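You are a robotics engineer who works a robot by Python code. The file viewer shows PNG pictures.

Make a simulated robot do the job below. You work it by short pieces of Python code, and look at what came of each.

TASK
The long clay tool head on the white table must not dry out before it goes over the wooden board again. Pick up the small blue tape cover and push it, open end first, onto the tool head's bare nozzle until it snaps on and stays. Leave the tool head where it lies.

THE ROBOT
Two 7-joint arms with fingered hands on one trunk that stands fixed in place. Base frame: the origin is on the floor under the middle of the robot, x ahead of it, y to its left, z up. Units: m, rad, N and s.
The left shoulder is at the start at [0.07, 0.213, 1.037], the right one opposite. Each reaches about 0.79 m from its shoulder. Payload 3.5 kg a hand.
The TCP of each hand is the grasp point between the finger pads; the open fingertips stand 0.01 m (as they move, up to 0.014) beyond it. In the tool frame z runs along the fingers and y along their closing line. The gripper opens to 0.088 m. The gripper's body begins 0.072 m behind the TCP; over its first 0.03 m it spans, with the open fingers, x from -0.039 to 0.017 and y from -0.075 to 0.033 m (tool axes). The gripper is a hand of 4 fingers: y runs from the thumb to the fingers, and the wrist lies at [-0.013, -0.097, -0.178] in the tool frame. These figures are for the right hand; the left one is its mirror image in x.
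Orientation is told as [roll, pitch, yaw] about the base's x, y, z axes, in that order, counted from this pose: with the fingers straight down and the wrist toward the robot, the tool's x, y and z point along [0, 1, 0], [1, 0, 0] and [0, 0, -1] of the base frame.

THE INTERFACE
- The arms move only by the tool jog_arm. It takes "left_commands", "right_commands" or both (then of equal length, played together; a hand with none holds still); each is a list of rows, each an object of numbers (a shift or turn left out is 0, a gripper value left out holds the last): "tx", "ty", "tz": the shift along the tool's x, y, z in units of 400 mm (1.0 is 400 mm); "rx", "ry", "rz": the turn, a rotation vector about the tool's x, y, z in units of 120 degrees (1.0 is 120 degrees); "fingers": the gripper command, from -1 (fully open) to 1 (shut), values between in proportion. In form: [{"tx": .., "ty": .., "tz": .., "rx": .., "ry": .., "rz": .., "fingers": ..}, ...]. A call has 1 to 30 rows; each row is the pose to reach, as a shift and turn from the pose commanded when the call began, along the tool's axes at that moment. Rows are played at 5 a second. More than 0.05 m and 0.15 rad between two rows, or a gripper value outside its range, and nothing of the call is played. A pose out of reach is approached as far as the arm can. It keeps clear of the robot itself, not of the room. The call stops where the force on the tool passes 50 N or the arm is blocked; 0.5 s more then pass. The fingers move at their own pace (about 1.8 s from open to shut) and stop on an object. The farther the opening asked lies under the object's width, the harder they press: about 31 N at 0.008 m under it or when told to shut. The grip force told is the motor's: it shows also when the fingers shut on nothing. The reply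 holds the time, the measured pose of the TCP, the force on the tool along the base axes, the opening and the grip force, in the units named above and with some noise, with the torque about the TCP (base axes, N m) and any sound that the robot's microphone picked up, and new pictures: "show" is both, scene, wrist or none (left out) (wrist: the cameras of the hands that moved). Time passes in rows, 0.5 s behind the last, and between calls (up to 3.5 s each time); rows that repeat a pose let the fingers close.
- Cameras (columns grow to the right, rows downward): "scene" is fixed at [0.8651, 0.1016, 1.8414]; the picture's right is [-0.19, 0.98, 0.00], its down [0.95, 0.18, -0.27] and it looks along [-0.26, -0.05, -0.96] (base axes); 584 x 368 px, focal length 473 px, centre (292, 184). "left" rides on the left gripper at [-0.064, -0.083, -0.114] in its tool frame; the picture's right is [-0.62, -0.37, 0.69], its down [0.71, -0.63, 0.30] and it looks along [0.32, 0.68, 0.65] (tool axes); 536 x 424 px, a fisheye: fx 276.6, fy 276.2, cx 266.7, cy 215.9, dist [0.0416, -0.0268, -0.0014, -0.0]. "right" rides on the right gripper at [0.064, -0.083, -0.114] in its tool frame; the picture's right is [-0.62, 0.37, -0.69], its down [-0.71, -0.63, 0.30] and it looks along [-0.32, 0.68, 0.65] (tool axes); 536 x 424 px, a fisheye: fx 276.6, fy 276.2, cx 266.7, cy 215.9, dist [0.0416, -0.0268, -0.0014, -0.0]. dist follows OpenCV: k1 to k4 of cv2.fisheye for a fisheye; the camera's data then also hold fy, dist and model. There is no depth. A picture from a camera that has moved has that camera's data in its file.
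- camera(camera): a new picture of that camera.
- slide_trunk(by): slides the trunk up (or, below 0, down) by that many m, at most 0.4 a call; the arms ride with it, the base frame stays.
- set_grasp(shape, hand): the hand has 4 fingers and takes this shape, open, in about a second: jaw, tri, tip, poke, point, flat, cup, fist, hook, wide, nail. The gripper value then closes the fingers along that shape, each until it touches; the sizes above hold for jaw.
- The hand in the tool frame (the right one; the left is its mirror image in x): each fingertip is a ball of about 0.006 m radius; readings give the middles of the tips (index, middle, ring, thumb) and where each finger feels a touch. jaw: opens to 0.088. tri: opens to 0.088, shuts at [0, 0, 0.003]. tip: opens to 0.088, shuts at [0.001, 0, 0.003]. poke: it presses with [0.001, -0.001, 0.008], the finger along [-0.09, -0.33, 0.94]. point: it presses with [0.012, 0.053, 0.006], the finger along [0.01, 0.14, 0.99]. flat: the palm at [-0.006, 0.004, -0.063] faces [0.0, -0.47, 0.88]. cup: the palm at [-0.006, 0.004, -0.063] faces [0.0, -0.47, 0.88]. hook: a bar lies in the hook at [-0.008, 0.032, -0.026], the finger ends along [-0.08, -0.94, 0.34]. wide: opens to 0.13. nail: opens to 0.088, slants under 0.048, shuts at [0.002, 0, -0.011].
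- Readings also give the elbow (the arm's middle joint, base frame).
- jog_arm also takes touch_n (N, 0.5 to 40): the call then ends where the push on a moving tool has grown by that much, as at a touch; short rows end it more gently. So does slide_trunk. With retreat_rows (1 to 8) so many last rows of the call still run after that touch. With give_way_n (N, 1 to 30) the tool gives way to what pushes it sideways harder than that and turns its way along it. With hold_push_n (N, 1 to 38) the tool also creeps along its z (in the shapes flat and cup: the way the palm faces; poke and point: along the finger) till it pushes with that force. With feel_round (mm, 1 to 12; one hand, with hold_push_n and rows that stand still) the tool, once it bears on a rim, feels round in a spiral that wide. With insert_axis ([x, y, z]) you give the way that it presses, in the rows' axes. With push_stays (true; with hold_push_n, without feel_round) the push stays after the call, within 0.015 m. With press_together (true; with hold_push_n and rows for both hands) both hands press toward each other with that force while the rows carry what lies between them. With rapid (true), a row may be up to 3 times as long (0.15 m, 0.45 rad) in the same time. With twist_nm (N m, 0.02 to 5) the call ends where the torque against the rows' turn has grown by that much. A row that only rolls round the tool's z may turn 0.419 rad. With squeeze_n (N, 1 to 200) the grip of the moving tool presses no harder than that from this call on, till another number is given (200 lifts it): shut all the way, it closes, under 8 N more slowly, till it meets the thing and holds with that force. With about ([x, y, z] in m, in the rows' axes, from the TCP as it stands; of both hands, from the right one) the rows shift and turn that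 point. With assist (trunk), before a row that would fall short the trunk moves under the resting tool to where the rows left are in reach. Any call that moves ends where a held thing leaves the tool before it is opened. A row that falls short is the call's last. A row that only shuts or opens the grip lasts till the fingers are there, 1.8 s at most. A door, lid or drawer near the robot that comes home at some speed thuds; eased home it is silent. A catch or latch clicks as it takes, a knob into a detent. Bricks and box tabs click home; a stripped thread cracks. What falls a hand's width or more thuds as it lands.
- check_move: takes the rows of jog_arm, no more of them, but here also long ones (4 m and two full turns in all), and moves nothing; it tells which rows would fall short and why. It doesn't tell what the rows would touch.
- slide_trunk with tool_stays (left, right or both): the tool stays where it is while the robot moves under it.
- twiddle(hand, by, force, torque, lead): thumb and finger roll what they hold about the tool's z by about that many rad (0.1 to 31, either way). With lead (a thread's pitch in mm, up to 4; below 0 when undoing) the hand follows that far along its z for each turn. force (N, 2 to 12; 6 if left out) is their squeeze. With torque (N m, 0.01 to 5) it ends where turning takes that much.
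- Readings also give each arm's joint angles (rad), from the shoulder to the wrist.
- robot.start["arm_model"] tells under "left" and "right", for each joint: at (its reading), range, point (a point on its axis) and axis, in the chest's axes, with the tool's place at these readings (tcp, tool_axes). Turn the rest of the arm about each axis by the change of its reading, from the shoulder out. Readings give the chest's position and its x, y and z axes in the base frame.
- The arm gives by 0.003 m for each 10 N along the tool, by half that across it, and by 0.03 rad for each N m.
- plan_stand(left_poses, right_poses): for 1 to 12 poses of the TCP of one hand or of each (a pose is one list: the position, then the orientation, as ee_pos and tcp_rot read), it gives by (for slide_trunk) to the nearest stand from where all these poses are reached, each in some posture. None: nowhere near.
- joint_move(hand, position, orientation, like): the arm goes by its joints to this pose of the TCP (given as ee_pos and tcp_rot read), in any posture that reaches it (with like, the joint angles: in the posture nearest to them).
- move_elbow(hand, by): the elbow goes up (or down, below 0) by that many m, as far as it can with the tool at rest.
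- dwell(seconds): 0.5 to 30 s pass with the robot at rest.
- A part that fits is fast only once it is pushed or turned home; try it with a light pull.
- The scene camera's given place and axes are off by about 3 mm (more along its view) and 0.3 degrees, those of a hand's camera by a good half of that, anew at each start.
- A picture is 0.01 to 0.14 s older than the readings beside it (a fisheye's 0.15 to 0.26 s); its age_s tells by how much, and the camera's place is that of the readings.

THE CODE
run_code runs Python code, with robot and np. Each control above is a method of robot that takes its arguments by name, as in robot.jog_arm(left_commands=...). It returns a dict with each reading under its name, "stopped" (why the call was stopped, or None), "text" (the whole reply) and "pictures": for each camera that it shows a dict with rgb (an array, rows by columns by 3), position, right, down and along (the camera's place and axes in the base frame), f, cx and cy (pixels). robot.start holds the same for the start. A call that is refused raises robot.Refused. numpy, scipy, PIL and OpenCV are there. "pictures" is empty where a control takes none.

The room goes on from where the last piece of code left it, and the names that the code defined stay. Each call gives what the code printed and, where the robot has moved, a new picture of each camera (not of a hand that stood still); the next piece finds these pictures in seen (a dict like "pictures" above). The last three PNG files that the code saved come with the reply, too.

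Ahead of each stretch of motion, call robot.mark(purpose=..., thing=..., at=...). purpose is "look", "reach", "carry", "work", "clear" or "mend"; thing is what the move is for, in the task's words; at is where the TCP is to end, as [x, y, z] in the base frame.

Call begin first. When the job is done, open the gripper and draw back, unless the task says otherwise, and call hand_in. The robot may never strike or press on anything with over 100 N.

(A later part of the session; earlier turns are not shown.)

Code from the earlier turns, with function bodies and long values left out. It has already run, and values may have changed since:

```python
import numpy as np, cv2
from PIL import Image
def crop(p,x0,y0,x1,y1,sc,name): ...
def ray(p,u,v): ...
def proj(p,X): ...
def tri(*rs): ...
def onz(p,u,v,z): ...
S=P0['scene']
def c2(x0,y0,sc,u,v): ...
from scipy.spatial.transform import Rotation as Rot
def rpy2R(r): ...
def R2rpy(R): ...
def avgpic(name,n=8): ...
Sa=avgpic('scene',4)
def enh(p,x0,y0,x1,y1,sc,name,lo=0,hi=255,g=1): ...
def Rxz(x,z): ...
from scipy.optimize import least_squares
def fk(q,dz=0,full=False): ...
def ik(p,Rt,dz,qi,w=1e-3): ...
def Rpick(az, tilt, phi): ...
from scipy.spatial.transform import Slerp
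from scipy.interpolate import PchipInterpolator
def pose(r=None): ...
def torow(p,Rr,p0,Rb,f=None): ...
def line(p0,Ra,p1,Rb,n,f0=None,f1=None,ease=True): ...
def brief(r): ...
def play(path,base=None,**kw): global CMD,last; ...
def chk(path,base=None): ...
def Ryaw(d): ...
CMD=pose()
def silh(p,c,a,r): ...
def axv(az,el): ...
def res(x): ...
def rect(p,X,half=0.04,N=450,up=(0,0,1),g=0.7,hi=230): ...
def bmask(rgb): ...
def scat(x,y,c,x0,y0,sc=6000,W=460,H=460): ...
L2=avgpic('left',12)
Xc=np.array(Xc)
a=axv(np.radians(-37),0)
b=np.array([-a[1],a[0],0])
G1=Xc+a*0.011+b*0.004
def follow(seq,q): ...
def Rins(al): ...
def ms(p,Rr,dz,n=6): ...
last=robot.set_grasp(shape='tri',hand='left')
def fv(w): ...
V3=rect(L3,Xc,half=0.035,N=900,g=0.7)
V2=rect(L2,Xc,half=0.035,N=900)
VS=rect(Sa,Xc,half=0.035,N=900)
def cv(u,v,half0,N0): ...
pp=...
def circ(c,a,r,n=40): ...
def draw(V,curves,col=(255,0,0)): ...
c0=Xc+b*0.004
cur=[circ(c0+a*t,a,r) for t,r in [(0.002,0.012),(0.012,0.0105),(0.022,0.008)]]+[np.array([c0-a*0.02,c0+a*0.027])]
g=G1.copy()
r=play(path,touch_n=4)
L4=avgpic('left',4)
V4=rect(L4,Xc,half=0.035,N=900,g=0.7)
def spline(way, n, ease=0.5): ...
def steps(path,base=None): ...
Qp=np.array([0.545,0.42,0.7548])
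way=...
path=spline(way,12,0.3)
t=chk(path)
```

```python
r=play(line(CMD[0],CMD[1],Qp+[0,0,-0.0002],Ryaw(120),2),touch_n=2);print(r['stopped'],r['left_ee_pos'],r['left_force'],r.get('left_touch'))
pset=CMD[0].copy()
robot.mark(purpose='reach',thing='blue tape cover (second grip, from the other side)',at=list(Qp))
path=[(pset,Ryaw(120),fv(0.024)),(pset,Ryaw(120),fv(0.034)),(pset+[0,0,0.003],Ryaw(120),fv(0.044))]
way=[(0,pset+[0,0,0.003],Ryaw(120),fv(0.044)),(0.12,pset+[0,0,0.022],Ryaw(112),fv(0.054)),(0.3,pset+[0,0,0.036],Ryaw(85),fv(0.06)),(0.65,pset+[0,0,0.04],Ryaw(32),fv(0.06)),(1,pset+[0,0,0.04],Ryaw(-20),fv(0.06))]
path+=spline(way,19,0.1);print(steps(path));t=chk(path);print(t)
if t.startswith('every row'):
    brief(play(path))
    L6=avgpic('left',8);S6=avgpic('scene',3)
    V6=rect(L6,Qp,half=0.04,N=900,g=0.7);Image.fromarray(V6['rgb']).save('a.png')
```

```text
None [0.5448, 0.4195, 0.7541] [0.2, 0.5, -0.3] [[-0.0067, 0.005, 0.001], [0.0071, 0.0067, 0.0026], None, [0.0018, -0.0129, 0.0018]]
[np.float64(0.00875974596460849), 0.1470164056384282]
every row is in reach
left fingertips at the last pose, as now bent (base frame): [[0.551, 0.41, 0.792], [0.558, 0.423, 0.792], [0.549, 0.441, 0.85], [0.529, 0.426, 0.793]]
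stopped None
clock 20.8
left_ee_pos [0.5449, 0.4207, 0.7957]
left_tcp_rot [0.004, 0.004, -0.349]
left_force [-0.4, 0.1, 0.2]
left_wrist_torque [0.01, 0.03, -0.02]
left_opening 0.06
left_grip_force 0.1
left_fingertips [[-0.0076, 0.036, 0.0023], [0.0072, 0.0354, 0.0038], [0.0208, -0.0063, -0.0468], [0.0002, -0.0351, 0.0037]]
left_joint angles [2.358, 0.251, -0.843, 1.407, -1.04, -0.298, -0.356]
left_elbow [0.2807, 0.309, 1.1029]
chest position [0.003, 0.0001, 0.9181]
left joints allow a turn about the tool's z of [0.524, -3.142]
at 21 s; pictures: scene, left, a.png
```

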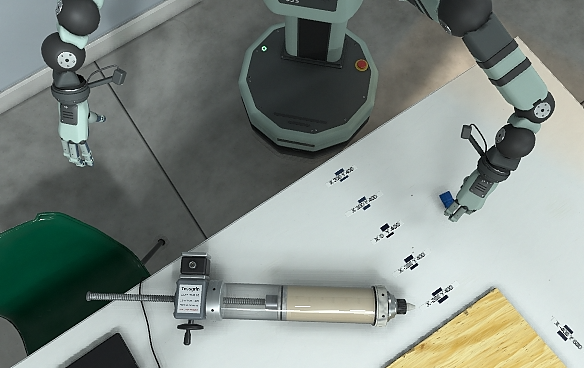

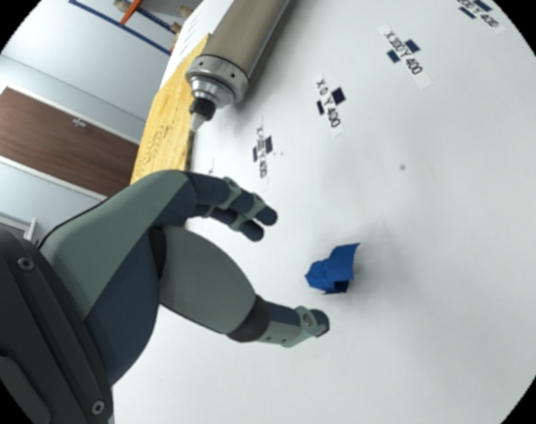

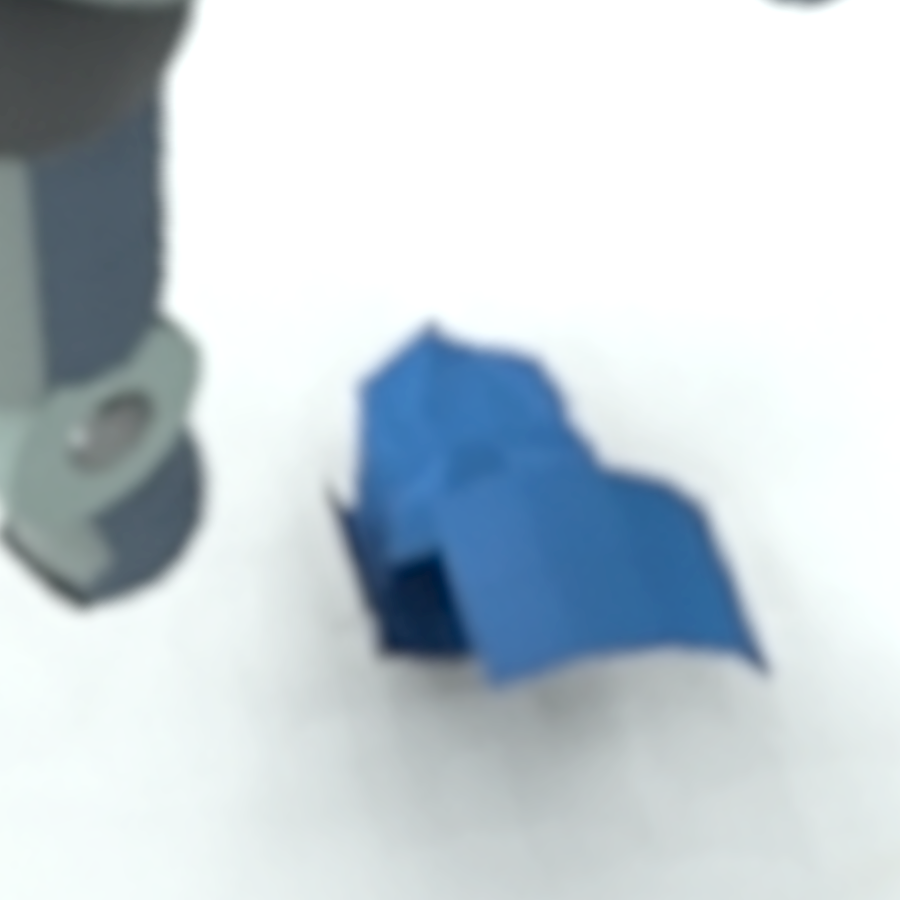

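```python
VS6=rect(S6,Qp,half=0.04,N=900);Image.fromarray(VS6['rgb']).save('a.png')
feat={'farc':[0.5955,0.4775,0.770],'far2':[0.609,0.4669,0.7684],'ear':[0.6208,0.467,0.7604],'base1':[0.6083,0.4458,0.7428],'base2':[0.5975,0.4524,0.7482],'dome':[0.6247,0.4458,0.7517]}
X,e=tri(ray(V2,*cv(260,730,.03,1000)),ray(VS,*cv(185,200,.03,700)));print(X,e);feat['nearc']=X
X,e=tri(ray(V2,*cv(555,655,.03,1000)),ray(V3,375,533),ray(VS,*cv(230,372,.03,700)));print(X,e);feat['near2']=X
Fc=np.stack([a,b,[0,0,1]],1);oc=c0.copy()
FM={k:Fc.T@(np.array(v)-oc) for k,v in feat.items()}
for k in FM: print(k,FM[k]*1000)
def fitpose(obs,x0,prior=None):
    def res(x):
        Rr=Rot.from_euler('xyz',x[3:6]).as_matrix();o=[]
        for V,d,w in obs:
            for k,uv in d.items():
                X=x[:3]+Rr@FM[k];oo,dd=ray(V,*uv);e=np.cross(X-oo,dd);o+=list(e*1000*w)
        if prior: o+=list(prior(x))
        return np.array(o)
    r=least_squares(res,x0,x_scale=[.001]*3+[.05]*3);return r.x,r.fun
o6={'farc':(497,687),'far2':(432,500),'nearc':(770,675),'near2':(700,505),'ear':(325,480)}
x,f=fitpose([(V6,o6,1)],[0.537,0.412,0.754,0.3,0,0.52],lambda x:[(x[2]-0.754)*1000]);print(x[:3],np.degrees(x[3:]),np.abs(f).max())
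```

```text
[0.5819 0.4611 0.7579] [0.0004, 0.0004]
[0.5959 0.4501 0.7589] [0.0007, 0.0014, 0.0012]
farc [-16.9265   7.6616  16.    ]
far2 [ 0.2343  7.3206 14.4   ]
ear [ 9.598  14.5018  6.4   ]
base1 [ 12.3735  -9.9519 -11.2   ]
base2 [ -0.2237 -11.1805  -5.8   ]
dome [25.4712 -0.0822 -2.3   ]
nearc [-17.9583 -13.6403   3.8759]
near2 [ -0.1083 -14.0159   4.8886]
[0.5358 0.4094 0.7543] [-4.6747 -0.9937 34.0838] 0.8446079131773365
at 21 s; pictures: a.png
```

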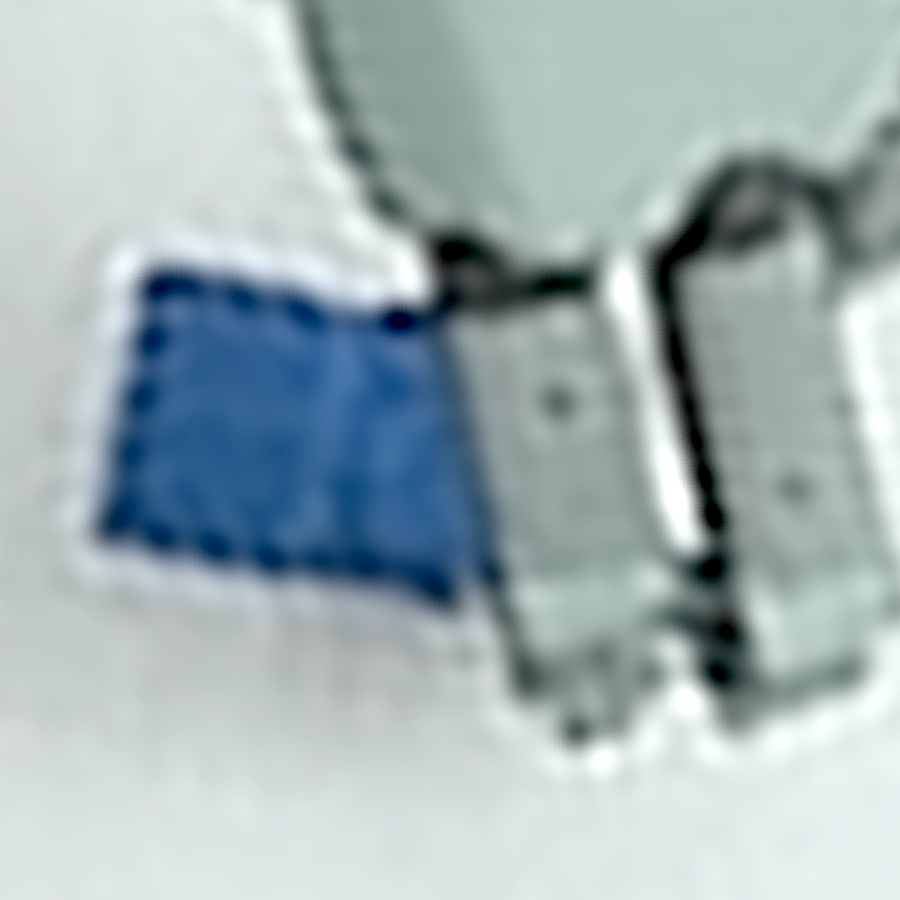

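```python
x,f=fitpose([(V6,o6,1),(VS6,{'farc':(143,272),'nearc':(98,540)},0.5)],x,lambda x:[(x[2]-0.754)*1000]);print(x[:3],np.degrees(x[3:]),np.abs(f).max())
az=x[5];a2=axv(az,0);G2=x[:3]+a2*0.0135;G2[2]=0.7545;Y2=np.degrees(az)-90;print(G2,Y2)
way=[(0,CMD[0],CMD[1],fv(0.06)),(0.55,G2+[0,0,0.028],Ryaw(Y2+6),fv(0.048)),(0.8,G2+[0,0,0.012],Ryaw(Y2),fv(0.042)),(1,G2,Ryaw(Y2),fv(0.04))]
path=spline(way,10,0.3);print(steps(path));t=chk(path);print(t)
if t.startswith('every row'):
    brief(play(path))
    L7=avgpic('left',8)
    V7=rect(L7,G2-a2*0.008,half=0.035,N=900,g=0.7);Image.fromarray(V7['rgb']).save('a.png')
    Rr=Rot.from_euler('xyz',x[3:6]).as_matrix()
    for k in FM: print(k,proj(V7,x[:3]+Rr@FM[k]).round())
```

```text
[0.5364 0.4097 0.7539] [-4.9522 -1.4572 34.0914] 1.0523587370015464
[0.5476 0.4172 0.7545] -55.908640234518266
[np.float64(0.007820995075545012), 0.11043004508302286]
every row is in reach
left fingertips at the last pose, as now bent (base frame): [[0.562, 0.384, 0.752], [0.574, 0.391, 0.751], [0.562, 0.434, 0.802], [0.528, 0.447, 0.752]]
stopped None
clock 23.8
left_ee_pos [0.5483, 0.4176, 0.754]
left_tcp_rot [0.003, -0.003, -0.972]
left_force [1.1, -0.2, -0.2]
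left_wrist_torque [0.0, -0.02, 0.0]
left_opening 0.0399
left_grip_force 0.1
left_fingertips [[-0.0072, 0.0261, 0.0028], [0.0061, 0.0258, 0.0032], [0.0208, -0.0056, -0.0457], [0.0004, -0.0266, 0.0033]]
left_joint angles [2.114, 0.607, -0.449, 0.869, -1.243, -0.768, -0.637]
left_elbow [0.2846, 0.3937, 1.0159]
chest position [0.0031, 0.0005, 0.9182]
left joints allow a turn about the tool's z of [0.175, -3.84]
farc [655. 542.]
far2 [444. 435.]
ear [286. 509.]
base1 [455. 418.]
base2 [587. 436.]
dome [254. 361.]
nearc [807. 443.]
near2 [609. 330.]
at 24 s; pictures: scene, left, a.png
```

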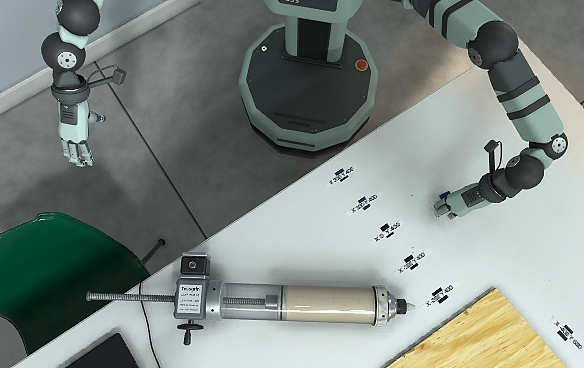

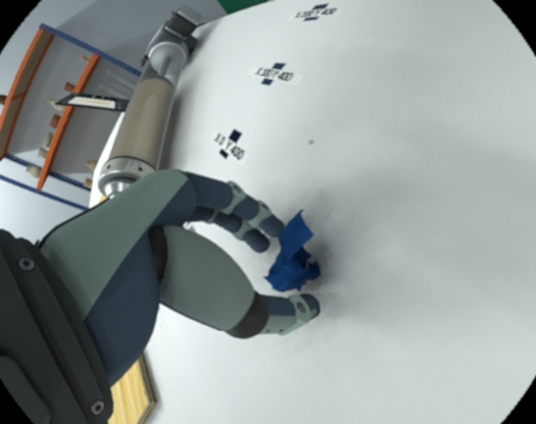

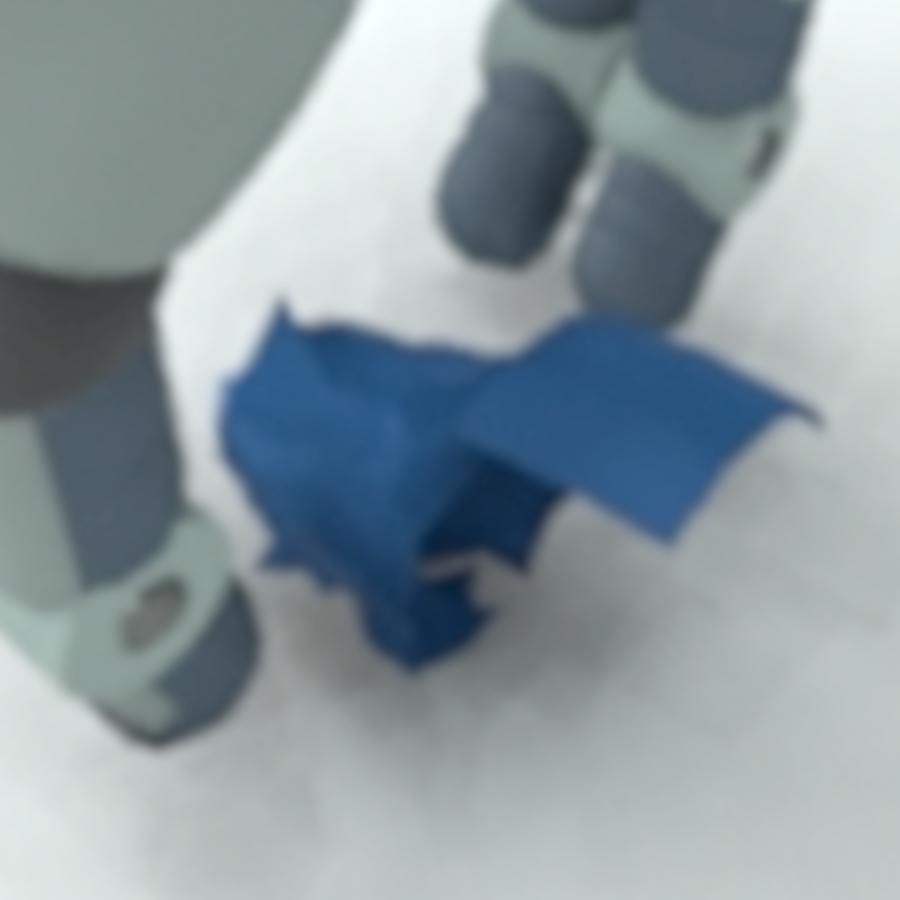

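```python
g=CMD[0]-a2*0.0008
brief(play([(g,CMD[1],1),(g,CMD[1],1),(g,CMD[1],1)],squeeze_n=12))
L8=avgpic('left',8)
V8=rect(L8,G2-a2*0.008,half=0.035,N=900,g=0.7)
Image.fromarray(V8['rgb']).save('b.png')
Rr=Rot.from_euler('xyz',x[3:6]).as_matrix()
cur2=[circ(x[:3]+Rr[:,0]*t,Rr[:,0],r) for t,r in [(0.0,0.0115),(0.012,0.0092),(0.024,0.007)]]+[np.array([x[:3]-Rr[:,0]*0.02,x[:3]+Rr[:,0]*0.027])]
Image.fromarray(draw(V7,cur2)).save('a.png')
```

```text
stopped None
clock 25.7
left_ee_pos [0.5456, 0.4163, 0.7559]
left_tcp_rot [0.003, -0.003, -0.972]
left_force [-0.5, -0.7, 1.3]
left_wrist_torque [0.0, 0.0, -0.01]
left_opening 0.0087
left_grip_force 12.0
left_fingertips [[-0.0079, 0.0105, 0.0041], [0.0087, 0.0069, 0.0024], [0.0204, -0.006, -0.0497], [0.001, -0.0107, 0.0028]]
left_joint angles [2.117, 0.604, -0.456, 0.876, -1.243, -0.763, -0.639]
left_elbow [0.2851, 0.3937, 1.0182]
chest position [0.0029, 0.0005, 0.9183]
left_mean force [0.13, -0.18, 0.27]
left_touch [[-0.006, 0.0082, 0.004], [0.0049, 0.0056, 0.0001], None, [-0.0003, -0.0074, 0.002]]
right_mean force [-0.06, 0.0, -0.18]
left joints allow a turn about the tool's z of [0.175, -3.84]
at 26 s; pictures: scene, left, b.png, a.png
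```

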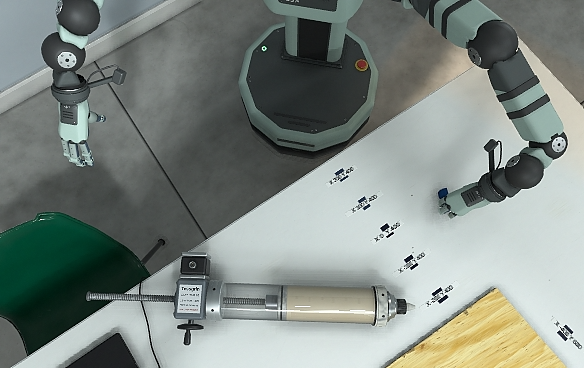

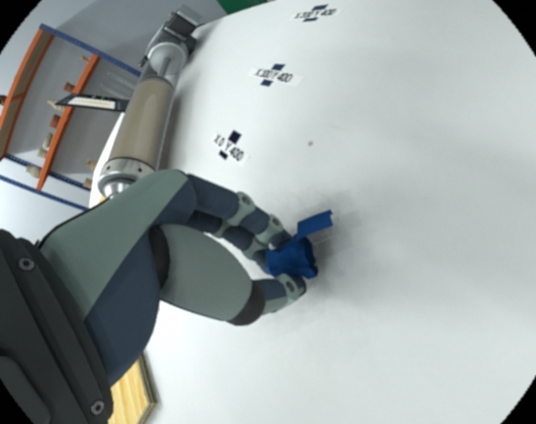

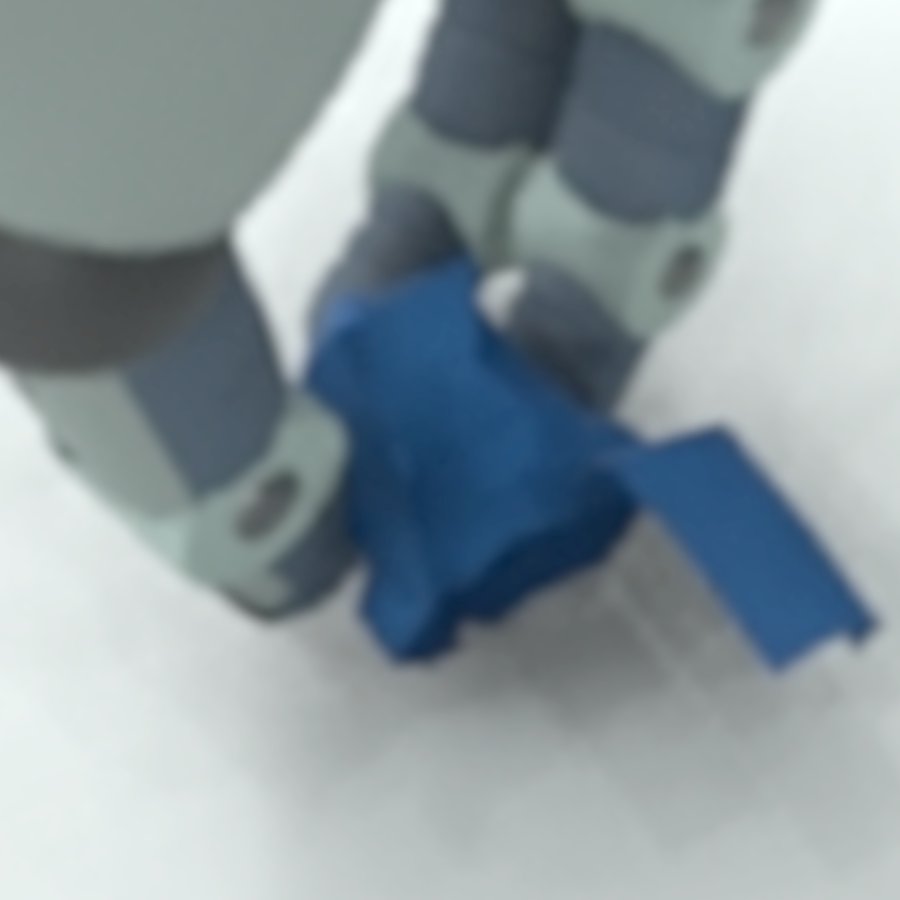

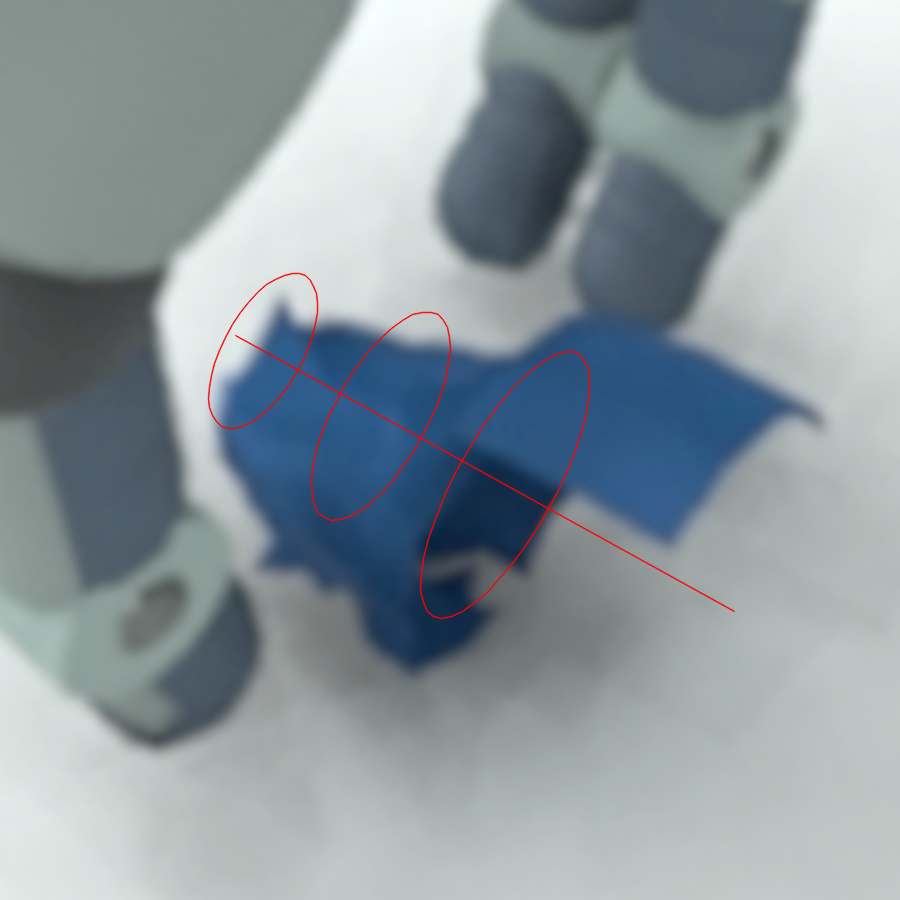

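```python
S8=avgpic('scene',3)
VS8=rect(S8,G2-a2*0.008,half=0.035,N=900);Image.fromarray(VS8['rgb']).save('a.png')
def blue(V,name,lo=25,hi=130,sh=1.0,sig=12):
    z=V['rgb'].astype(float)[...,2];z=z+sh*(z-cv2.GaussianBlur(z,(0,0),sig))
    Image.fromarray(np.clip((z-lo)/(hi-lo)*255,0,255).astype(np.uint8)).save(name)
blue(V8,'b.png',50,170);blue(V7,'c.png',50,170)
r=robot.camera(camera='left');print(r['text'])
```

```text
taken
at 26 s; pictures: a.png, b.png, c.png
```

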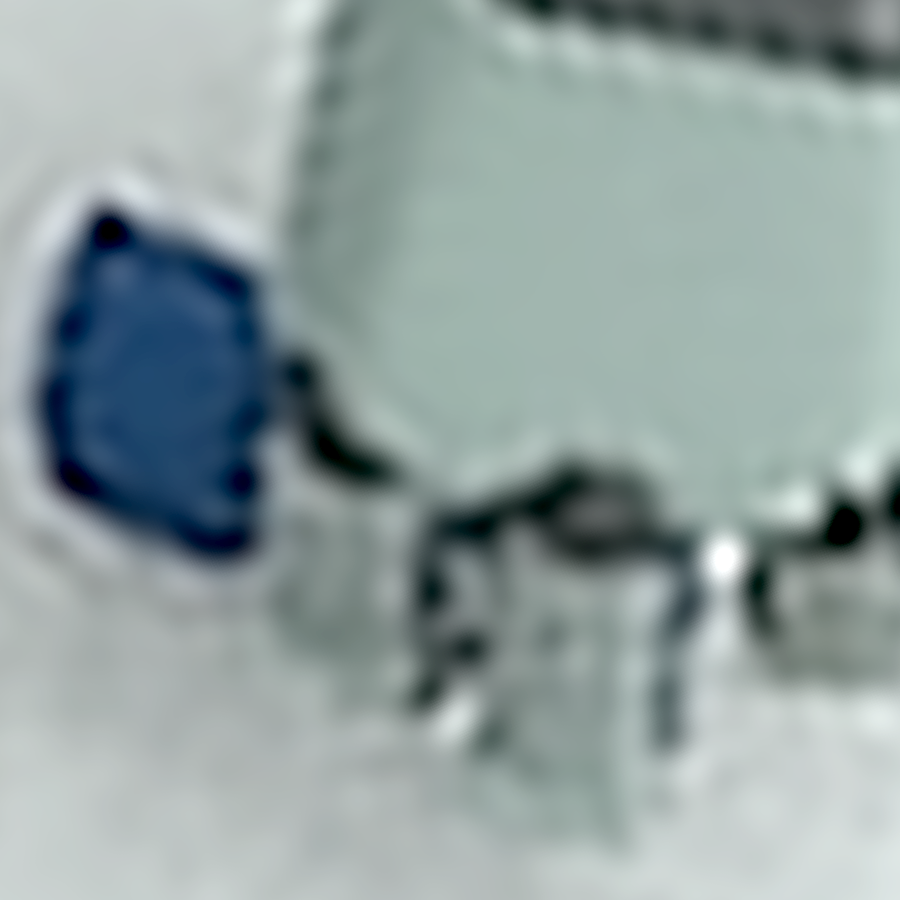

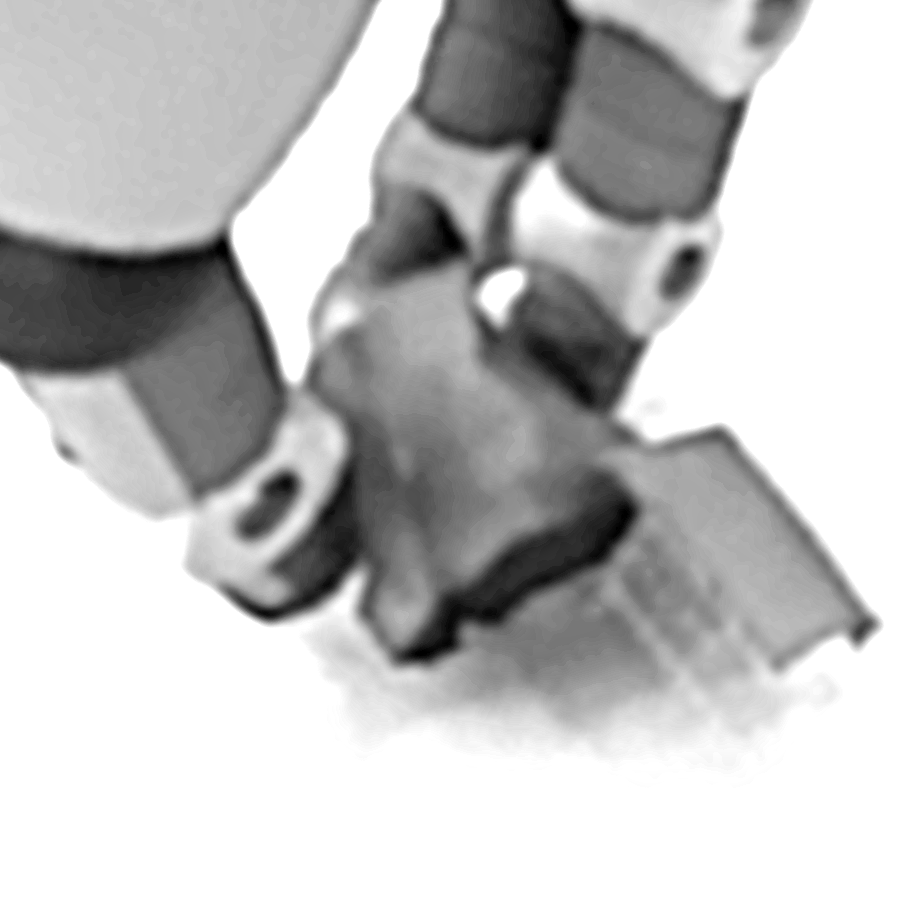

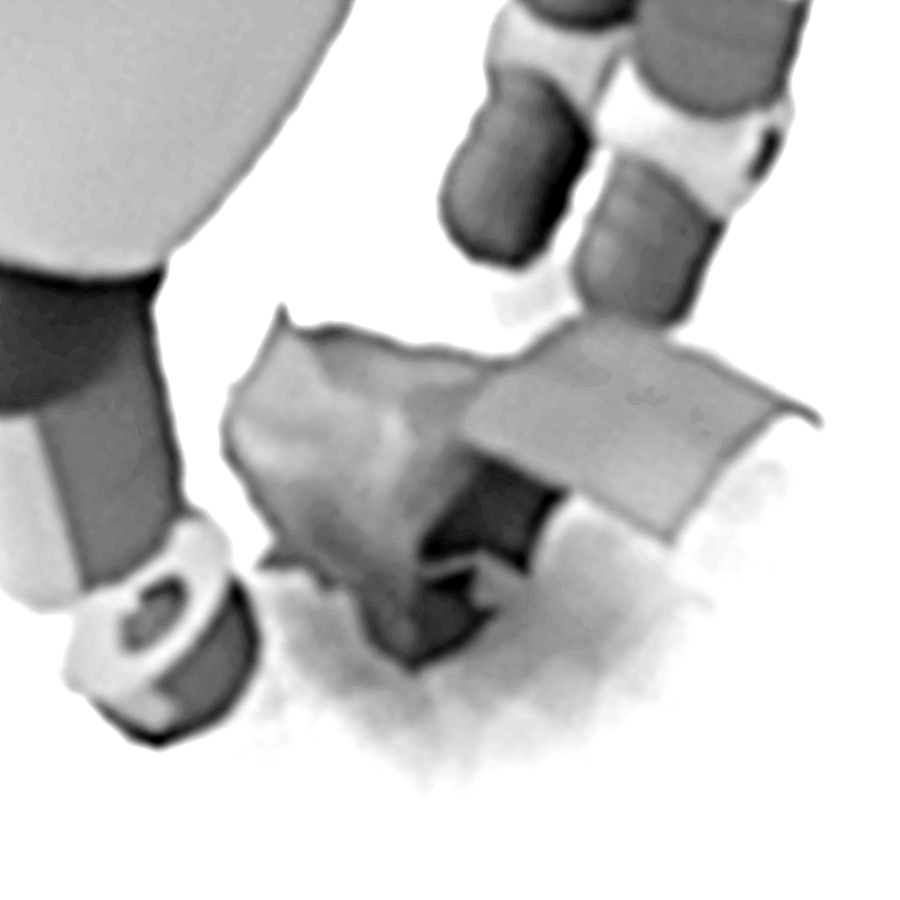

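```python
o7={'farc':(672,548),'far2':(455,425),'nearc':(825,427)}
x7,f=fitpose([(V6,o6,1),(V7,o7,1),(VS6,{'farc':(143,272),'nearc':(98,540)},0.5)],x);print(x7[:3],np.degrees(x7[3:]),np.abs(f).max())
R7=Rot.from_euler('xyz',x7[3:]).as_matrix()
for k,(u6,u7) in {'spike':((432,320),(282,300)),'ear_':((325,480),(258,570)),'bot':((380,658),(415,670)),'rimc':((392,565),(420,555)),'farc_':((497,687),(672,548)),'nearc_':((770,675),(825,427)),'dl':((360,388),(222,420))}.items():
    X,e=tri(ray(V6,*u6),ray(V7,*u7));FM[k]=R7.T@(X-x7[:3]);print(k,X,e,FM[k]*1000)
for o8 in [{'farc':(778,672),'far2':(612,465),'nearc':(855,645),'spike':(468,258)},{'farc':(778,672),'far2':(612,465),'nearc':(855,645)},{'farc':(778,672),'far2':(612,465),'spike':(468,258),'bot':(400,662)}]:
    x8,f=fitpose([(V8,o8,1),(VS8,{'farc':(105,212),'nearc':(62,490),'near2':(240,560)},0.5)],x7+[0,0,0,.5,0,0]);print(x8[:3],np.degrees(x8[3:]),f.round(1))
    R8=Rot.from_euler('xyz',x8[3:]).as_matrix();p,Rr=pose();print(' in tool',Rr.T@(x8[:3]-p),Rr.T@R8[:,0])
    print({k:proj(V8,x8[:3]+R8@FM[k]).round() for k in FM})
```

```text
[0.5358 0.4092 0.7552] [-5.8474 -1.9449 34.3821] 1.2094765510363426
spike [0.5495 0.423  0.7666] [0.0002, 0.0002] [19.4031  2.5138 11.0776]
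ear_ [0.5393 0.4299 0.7509] [0.0014, 0.0014] [14.3844 15.4391 -3.2261]
bot [0.5272 0.4207 0.7471] [0.0, 0.0] [-0.9706 15.0592 -6.5219]
rimc [0.5289 0.4198 0.7594] [0.0005, 0.0005] [ 0.3948 12.1525  5.4975]
farc_ [0.5158 0.4069 0.7695] [0.0002, 0.0002] [-17.3284   7.8155  15.8012]
nearc_ [0.5281 0.3878 0.7608] [0.0001, 0.0001] [-18.267  -13.9237   4.7998]
dl [0.547  0.429  0.7579] [0.0001, 0.0001] [20.4157  9.7564  3.0467]
[0.5303 0.4073 0.7535] [ 18.967  -22.2064  17.2711] [-0.2  0.5 -0.3 -0.3 -0.  -0.2 -0.7  0.6 -0.7 -0.  -0.1  0.   1.  -1.1
 -0.6  0.9 -0.5 -0.4  0.8 -0.7 -0.4]
 in tool [-0.0177 -0.0012  0.0023] [ 0.8863  0.2724 -0.3745]
{'farc': array([771., 665.]), 'far2': array([607., 467.]), 'ear': array([402., 451.]), 'base1': array([487., 444.]), 'base2': array([618., 528.]), 'dome': array([365., 292.]), 'nearc': array([841., 641.]), 'near2': array([712., 448.]), 'spike': array([469., 259.]), 'ear_': array([295., 472.]), 'bot': array([397., 662.]), 'rimc': array([494., 553.]), 'farc_': array([771., 673.]), 'nearc_': array([853., 637.]), 'dl': array([342., 337.])}
[0.5302 0.4073 0.7534] [ 19.0036 -21.9065  17.4343] [-0.1  0.5 -0.3 -0.3 -0.1 -0.2 -0.7  0.5 -0.7  1.  -1.1 -0.6  0.9 -0.5
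 -0.4  0.8 -0.7 -0.4]
 in tool [-0.0178 -0.0012  0.0025] [ 0.889   0.2704 -0.3696]
{'farc': array([771., 665.]), 'far2': array([607., 468.]), 'ear': array([402., 453.]), 'base1': array([486., 447.]), 'base2': array([618., 530.]), 'dome': array([364., 295.]), 'nearc': array([841., 642.]), 'near2': array([712., 449.]), 'spike': array([467., 261.]), 'ear_': array([295., 474.]), 'bot': array([398., 664.]), 'rimc': array([495., 555.]), 'farc_': array([772., 673.]), 'nearc_': array([853., 638.]), 'dl': array([341., 340.])}
[0.5304 0.4082 0.7536] [ 22.1772 -23.9875  17.7253] [-0.1  0.4 -0.2 -0.2 -0.1 -0.1 -0.   0.1 -0.1 -0.6  0.3 -0.5  1.2 -0.9
 -0.6  0.6  0.1 -0.2  0.4 -0.3 -0.2]
 in tool [-0.0171 -0.0018  0.0022] [ 0.8768  0.262  -0.4031]
{'farc': array([773., 667.]), 'far2': array([610., 467.]), 'ear': array([403., 448.]), 'base1': array([465., 446.]), 'base2': array([598., 531.]), 'dome': array([352., 289.]), 'nearc': array([822., 646.]), 'near2': array([697., 452.]), 'spike': array([467., 258.]), 'ear_': array([288., 468.]), 'bot': array([389., 661.]), 'rimc': array([493., 552.]), 'farc_': array([774., 674.]), 'nearc_': array([834., 642.]), 'dl': array([337., 333.])}
at 26 s; pictures: none, as the robot has not moved
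```

```python
x8,f=fitpose([(V8,{'farc_':(778,672),'far2':(612,465),'nearc_':(855,645),'spike':(468,258),'bot':(400,662)},1),(VS8,{'farc_':(105,212),'nearc_':(62,490),'near2':(240,560)},0.5)],x8)
R8=Rot.from_euler('xyz',x8[3:]).as_matrix();p,Rr=pose()
for t in last['left_touch']:
    if t: print('touch in cover',R8.T@(p+Rr@t-x8[:3])*1000)
for t in last['left_fingertips']: print('tip in cover',R8.T@(p+Rr@t-x8[:3])*1000)
Rtc=Rr.T@R8;ptc=Rr.T@(x8[:3]-p);print(ptc,Rtc)
VN=rect(Sa,[0.80,0.33,0.786],half=0.06,N=960,up=(-1,0,0),g=1,hi=255);Image.fromarray(VN['rgb']).save('a.png')
enh(Sa,200,270,400,335,7,'b.png')
for nm,V in [('c',rect(L6,[0.797,0.345,0.786],half=0.04,N=480)),('d',rect(L2,[0.797,0.345,0.786],half=0.04,N=480))]: globals()['VN'+nm]=V
Image.fromarray(np.hstack([VNc['rgb'],VNd['rgb']])).save('c.png')
```

```text
touch in cover [12.2362 -7.7543 -3.9335]
touch in cover [22.6429 -2.428  -5.9613]
touch in cover [13.7641  8.267  -8.4979]
tip in cover [ 11.1433 -10.2061  -2.6281]
tip in cover [25.5157 -3.8536 -9.2982]
tip in cover [51.7156 27.3681 27.5323]
tip in cover [ 13.7166  11.259  -10.5633]
[-0.0174 -0.0014  0.0025] [[ 0.8872  0.1465 -0.4376]
 [ 0.2738 -0.9304  0.2437]
 [-0.3715 -0.336  -0.8655]]
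at 26 s; pictures: a.png, b.png, c.png
```

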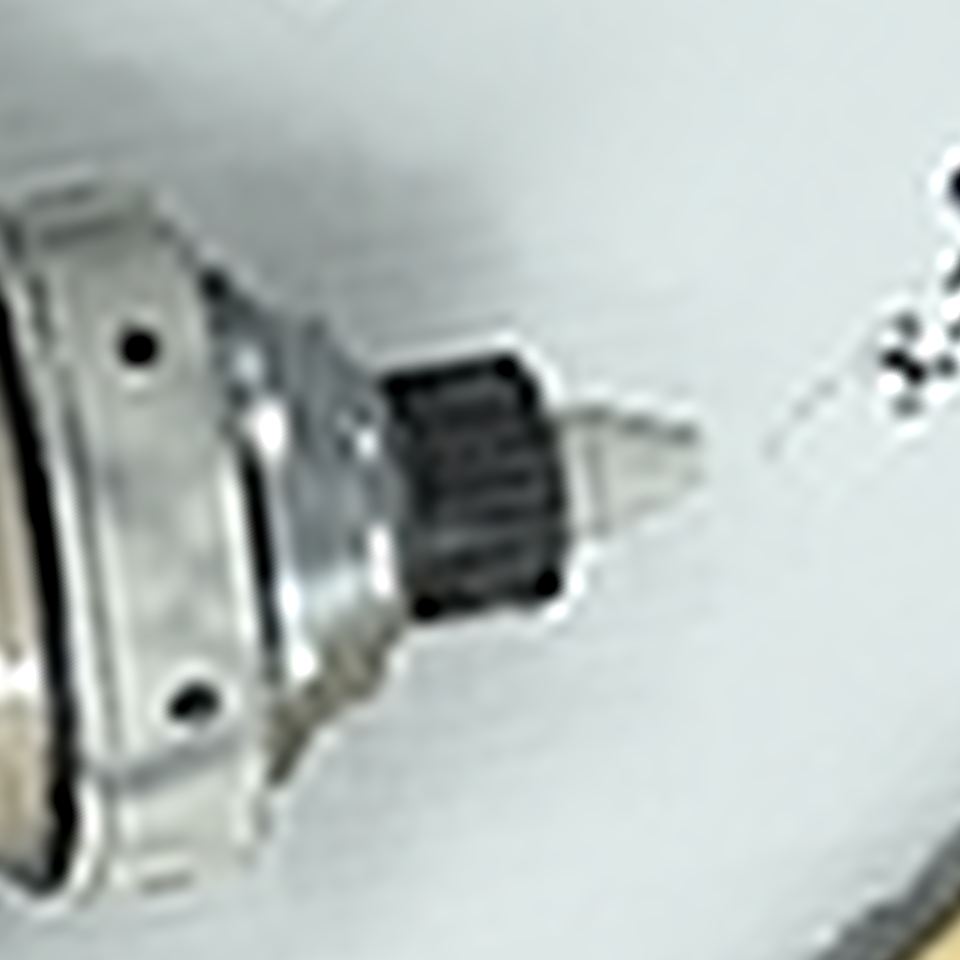

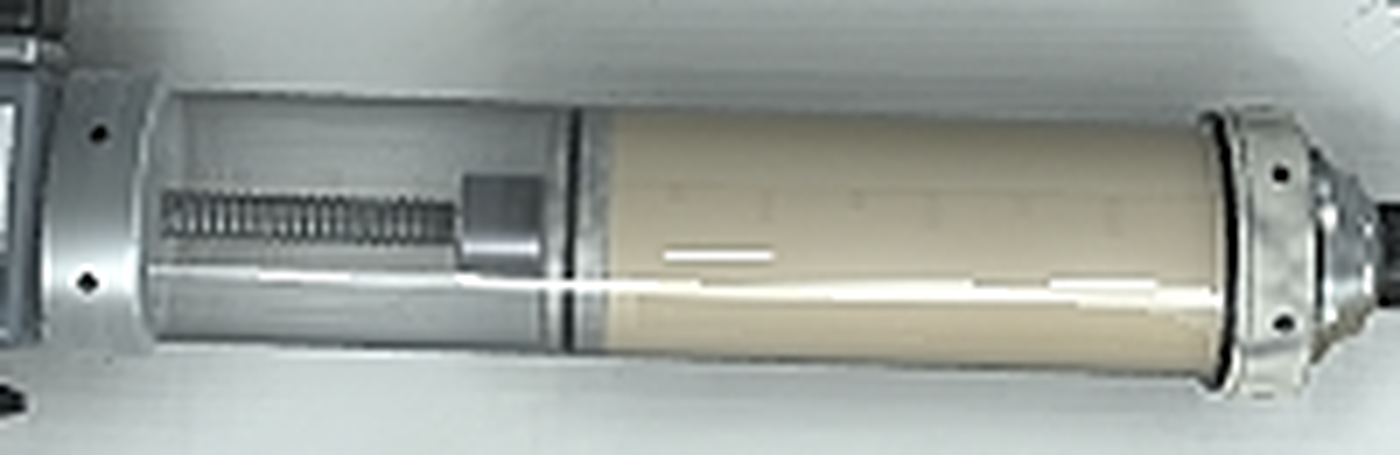

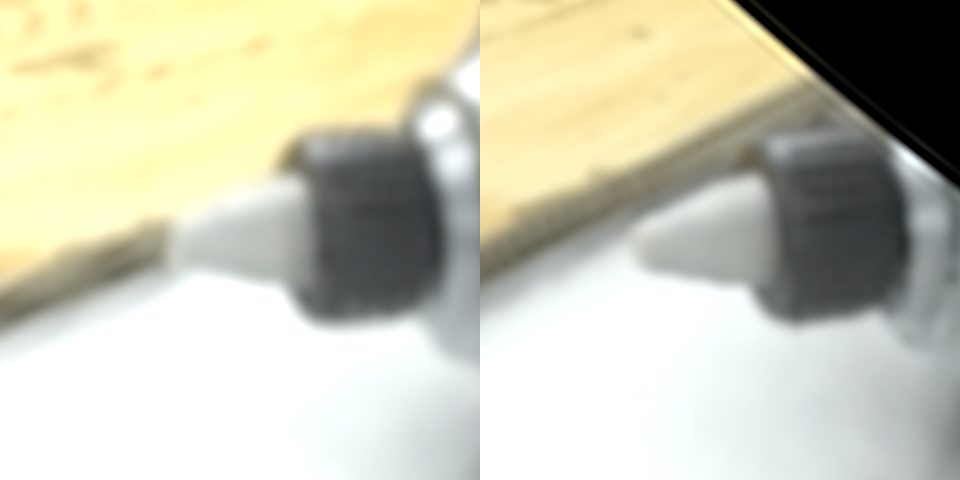

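```python
Nt,e=tri(ray(VN,702,457),ray(VNc,172,248),ray(VNd,158,250));print(Nt,e)
Nf,e=tri(ray(VN,538,477),ray(VNc,303,231),ray(VNd,288,228));print(Nf,e)
t1=onz(S,*c2(200,270,7,180,215),0.786);t2=onz(S,*c2(200,270,7,1180,249),0.786);ax=(t2-t1)/np.linalg.norm(t2-t1);print(ax, 'line at tip',t2+ax*((Nt-t2)@ax))
fw=np.cross(ax,[0,0,1.])
CC=np.array([0,0.002,-0.0013])   # cup centre in the cover model
WT=np.array([0.0126,-0.0969,-0.1779])
def handpose(rim,elev,Rtc,ptc,axis=None):
    axis=ax if axis is None else axis
    at=Rtc[:,0];w=WT-at*(WT@at);w/=np.linalg.norm(w)
    e=np.radians(elev);wb=-fw*np.cos(e)+np.array([0,0,1.])*np.sin(e);wb-=axis*(wb@axis);wb/=np.linalg.norm(wb)
    Rr=np.stack([axis,wb,np.cross(axis,wb)],1)@np.stack([at,w,np.cross(at,w)],1).T
    return rim-Rr@(ptc+Rtc@CC),Rr
for el in [15,20,25]:
  for d in [0.03,-0.022]:
    p,Rr=handpose(Nt+ax*d,el,Rtc,ptc)
    q,e1,e2=ik(p,Rr,-0.119,np.array([1.9,0.39,0.08,0.86,-0.15,0.32,-0.28]),0.01)
    print(el,d,p,np.degrees(R2rpy(Rr)),q.round(2),round(e1,4),'cam',p+Rr@[-0.064,-0.083,-0.114],'wrist',p+Rr@WT,'thumbbase',p+Rr@[0,-0.075,-0.072],'flapdir',Rr@Rtc@[0,-0.46,0.89])
```

```text
[0.7966 0.3579 0.7853] [0.0008, 0.0016, 0.0008]
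[0.7993 0.3359 0.7865] [0.0015, 0.0019, 0.0005]
[-0.1544  0.988   0.    ] line at tip [0.7969 0.358  0.786 ]
15 0.03 [0.7909 0.4044 0.7818] [-35.2724 -37.3574  29.0338] [ 1.71  0.53  0.27  0.62 -0.38  0.16 -0.02] 0.0 cam [0.6576 0.346  0.8348] wrist [0.5955 0.4252 0.8327] thumbbase [0.6874 0.3945 0.783 ] flapdir [0.0499 0.0078 1.0006]
15 -0.022 [0.7989 0.353  0.7818] [-35.2724 -37.3574  29.0338] [ 1.79  0.46  0.28  0.78 -0.29  0.27 -0.04] 0.0 cam [0.6656 0.2946 0.8348] wrist [0.6035 0.3738 0.8327] thumbbase [0.6954 0.3431 0.783 ] flapdir [0.0499 0.0078 1.0006]
20 0.03 [0.7906 0.4044 0.7817] [-33.2289 -32.6455  27.8606] [ 1.74  0.52  0.29  0.6  -0.32  0.04 -0.01] 0.0 cam [0.6624 0.3467 0.8467] wrist [0.6003 0.426  0.8489] thumbbase [0.6876 0.3945 0.7919] flapdir [0.1359 0.0212 0.9924]
20 -0.022 [0.7986 0.353  0.7817] [-33.2289 -32.6455  27.8606] [ 1.81  0.45  0.29  0.76 -0.23  0.16 -0.01] 0.0 cam [0.6704 0.2953 0.8467] wrist [0.6083 0.3746 0.8489] thumbbase [0.6956 0.3432 0.7919] flapdir [0.1359 0.0212 0.9924]
25 0.03 [0.7903 0.4043 0.7816] [-31.391  -27.9039  26.9331] [ 1.74  0.51  0.32  0.55 -0.25 -0.09 -0.  ] 0.0 cam [0.6682 0.3476 0.8582] wrist [0.6064 0.4269 0.8646] thumbbase [0.6885 0.3947 0.8008] flapdir [0.2208 0.0345 0.9766]
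25 -0.022 [0.7983 0.3529 0.7816] [-31.391  -27.9039  26.9331] [ 1.82  0.44  0.31  0.71 -0.17  0.03  0.01] 0.0 cam [0.6762 0.2962 0.8582] wrist [0.6145 0.3755 0.8646] thumbbase [0.6966 0.3433 0.8008] flapdir [0.2208 0.0345 0.9766]
at 26 s; pictures: none, as the robot has not moved
```

```python
pp_,Rp=handpose(Nt+ax*0.022,20,Rtc,ptc)
robot.mark(purpose='carry',thing='blue tape cover to the nozzle',at=list(pp_))
SL=Slerp([0,1],Rot.from_matrix([CMD[1],Rp]))
way=[(0,CMD[0],CMD[1],None),(0.16,CMD[0]+[0.006,0,0.022],SL(0.06).as_matrix(),None),(0.5,np.array([0.66,0.416,0.812]),SL(0.55).as_matrix(),None),(0.82,pp_+[-0.03,0.01,0.012],SL(0.95).as_matrix(),None),(1,pp_,Rp,None)]
path=spline(way,20,0.3);print(steps(path));t=chk(path);print(t)
if t.startswith('every row'):
    brief(play(path))
    L9=avgpic('left',8);S9=avgpic('scene',4)
    X9=Nt+ax*0.008
    V9=rect(L9,X9,half=0.045,N=1000,g=0.7);Image.fromarray(V9['rgb']).save('a.png')
    VS9=rect(S9,X9,half=0.045,N=1000,g=0.7,up=-fw);Image.fromarray(VS9['rgb']).save('b.png')
    p,Rr=pose()
    for k in ['farc_','far2','nearc_','near2','spike','bot']:
        X=p+Rr@(ptc+Rtc@FM[k]);print(k,proj(V9,X).round(),proj(VS9,X).round())
    print(proj(V9,Nt),proj(VS9,Nt),proj(V9,Nf),proj(VS9,Nf))
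```

```text
[np.float64(0.023261113136287606), 0.12474364579101926]
every row is in reach
left fingertips at the last pose, as now bent (base frame): [[0.804, 0.393, 0.789], [0.798, 0.406, 0.781], [0.753, 0.426, 0.804], [0.785, 0.393, 0.774]]
stopped None
clock 30.2
left_ee_pos [0.7919, 0.3984, 0.7813]
left_tcp_rot [-0.581, -0.573, 0.491]
left_force [0.7, 0.6, -0.8]
left_wrist_torque [-0.01, -0.02, 0.0]
left_opening 0.0086
left_grip_force 12.3
left_fingertips [[-0.008, 0.0101, 0.0035], [0.0076, 0.0066, 0.0024], [0.021, -0.0038, -0.0549], [0.001, -0.0115, 0.0018]]
left_joint angles [1.798, 0.476, 0.122, 0.675, -0.344, 0.12, 0.12]
left_elbow [0.3324, 0.345, 0.9475]
chest position [0.0036, 0.0002, 0.9182]
left_touch [[-0.007, 0.0082, 0.0039], [0.0042, 0.0044, -0.0008], None, [0.0, -0.0087, 0.0015]]
left joints allow a turn about the tool's z of [0.175, -1.047]
farc_ [513. 401.] [522. 375.]
far2 [298. 407.] [709. 387.]
nearc_ [529. 337.] [504. 648.]
near2 [338. 334.] [701. 648.]
spike [ 85. 396.] [911. 451.]
bot [324. 646.] [631. 393.]
[588.4924 500.9528] [413.2594 498.929 ] [839.6557 495.8846] [175.4535 488.6235]
at 30 s; pictures: scene, left, a.png, b.png
```

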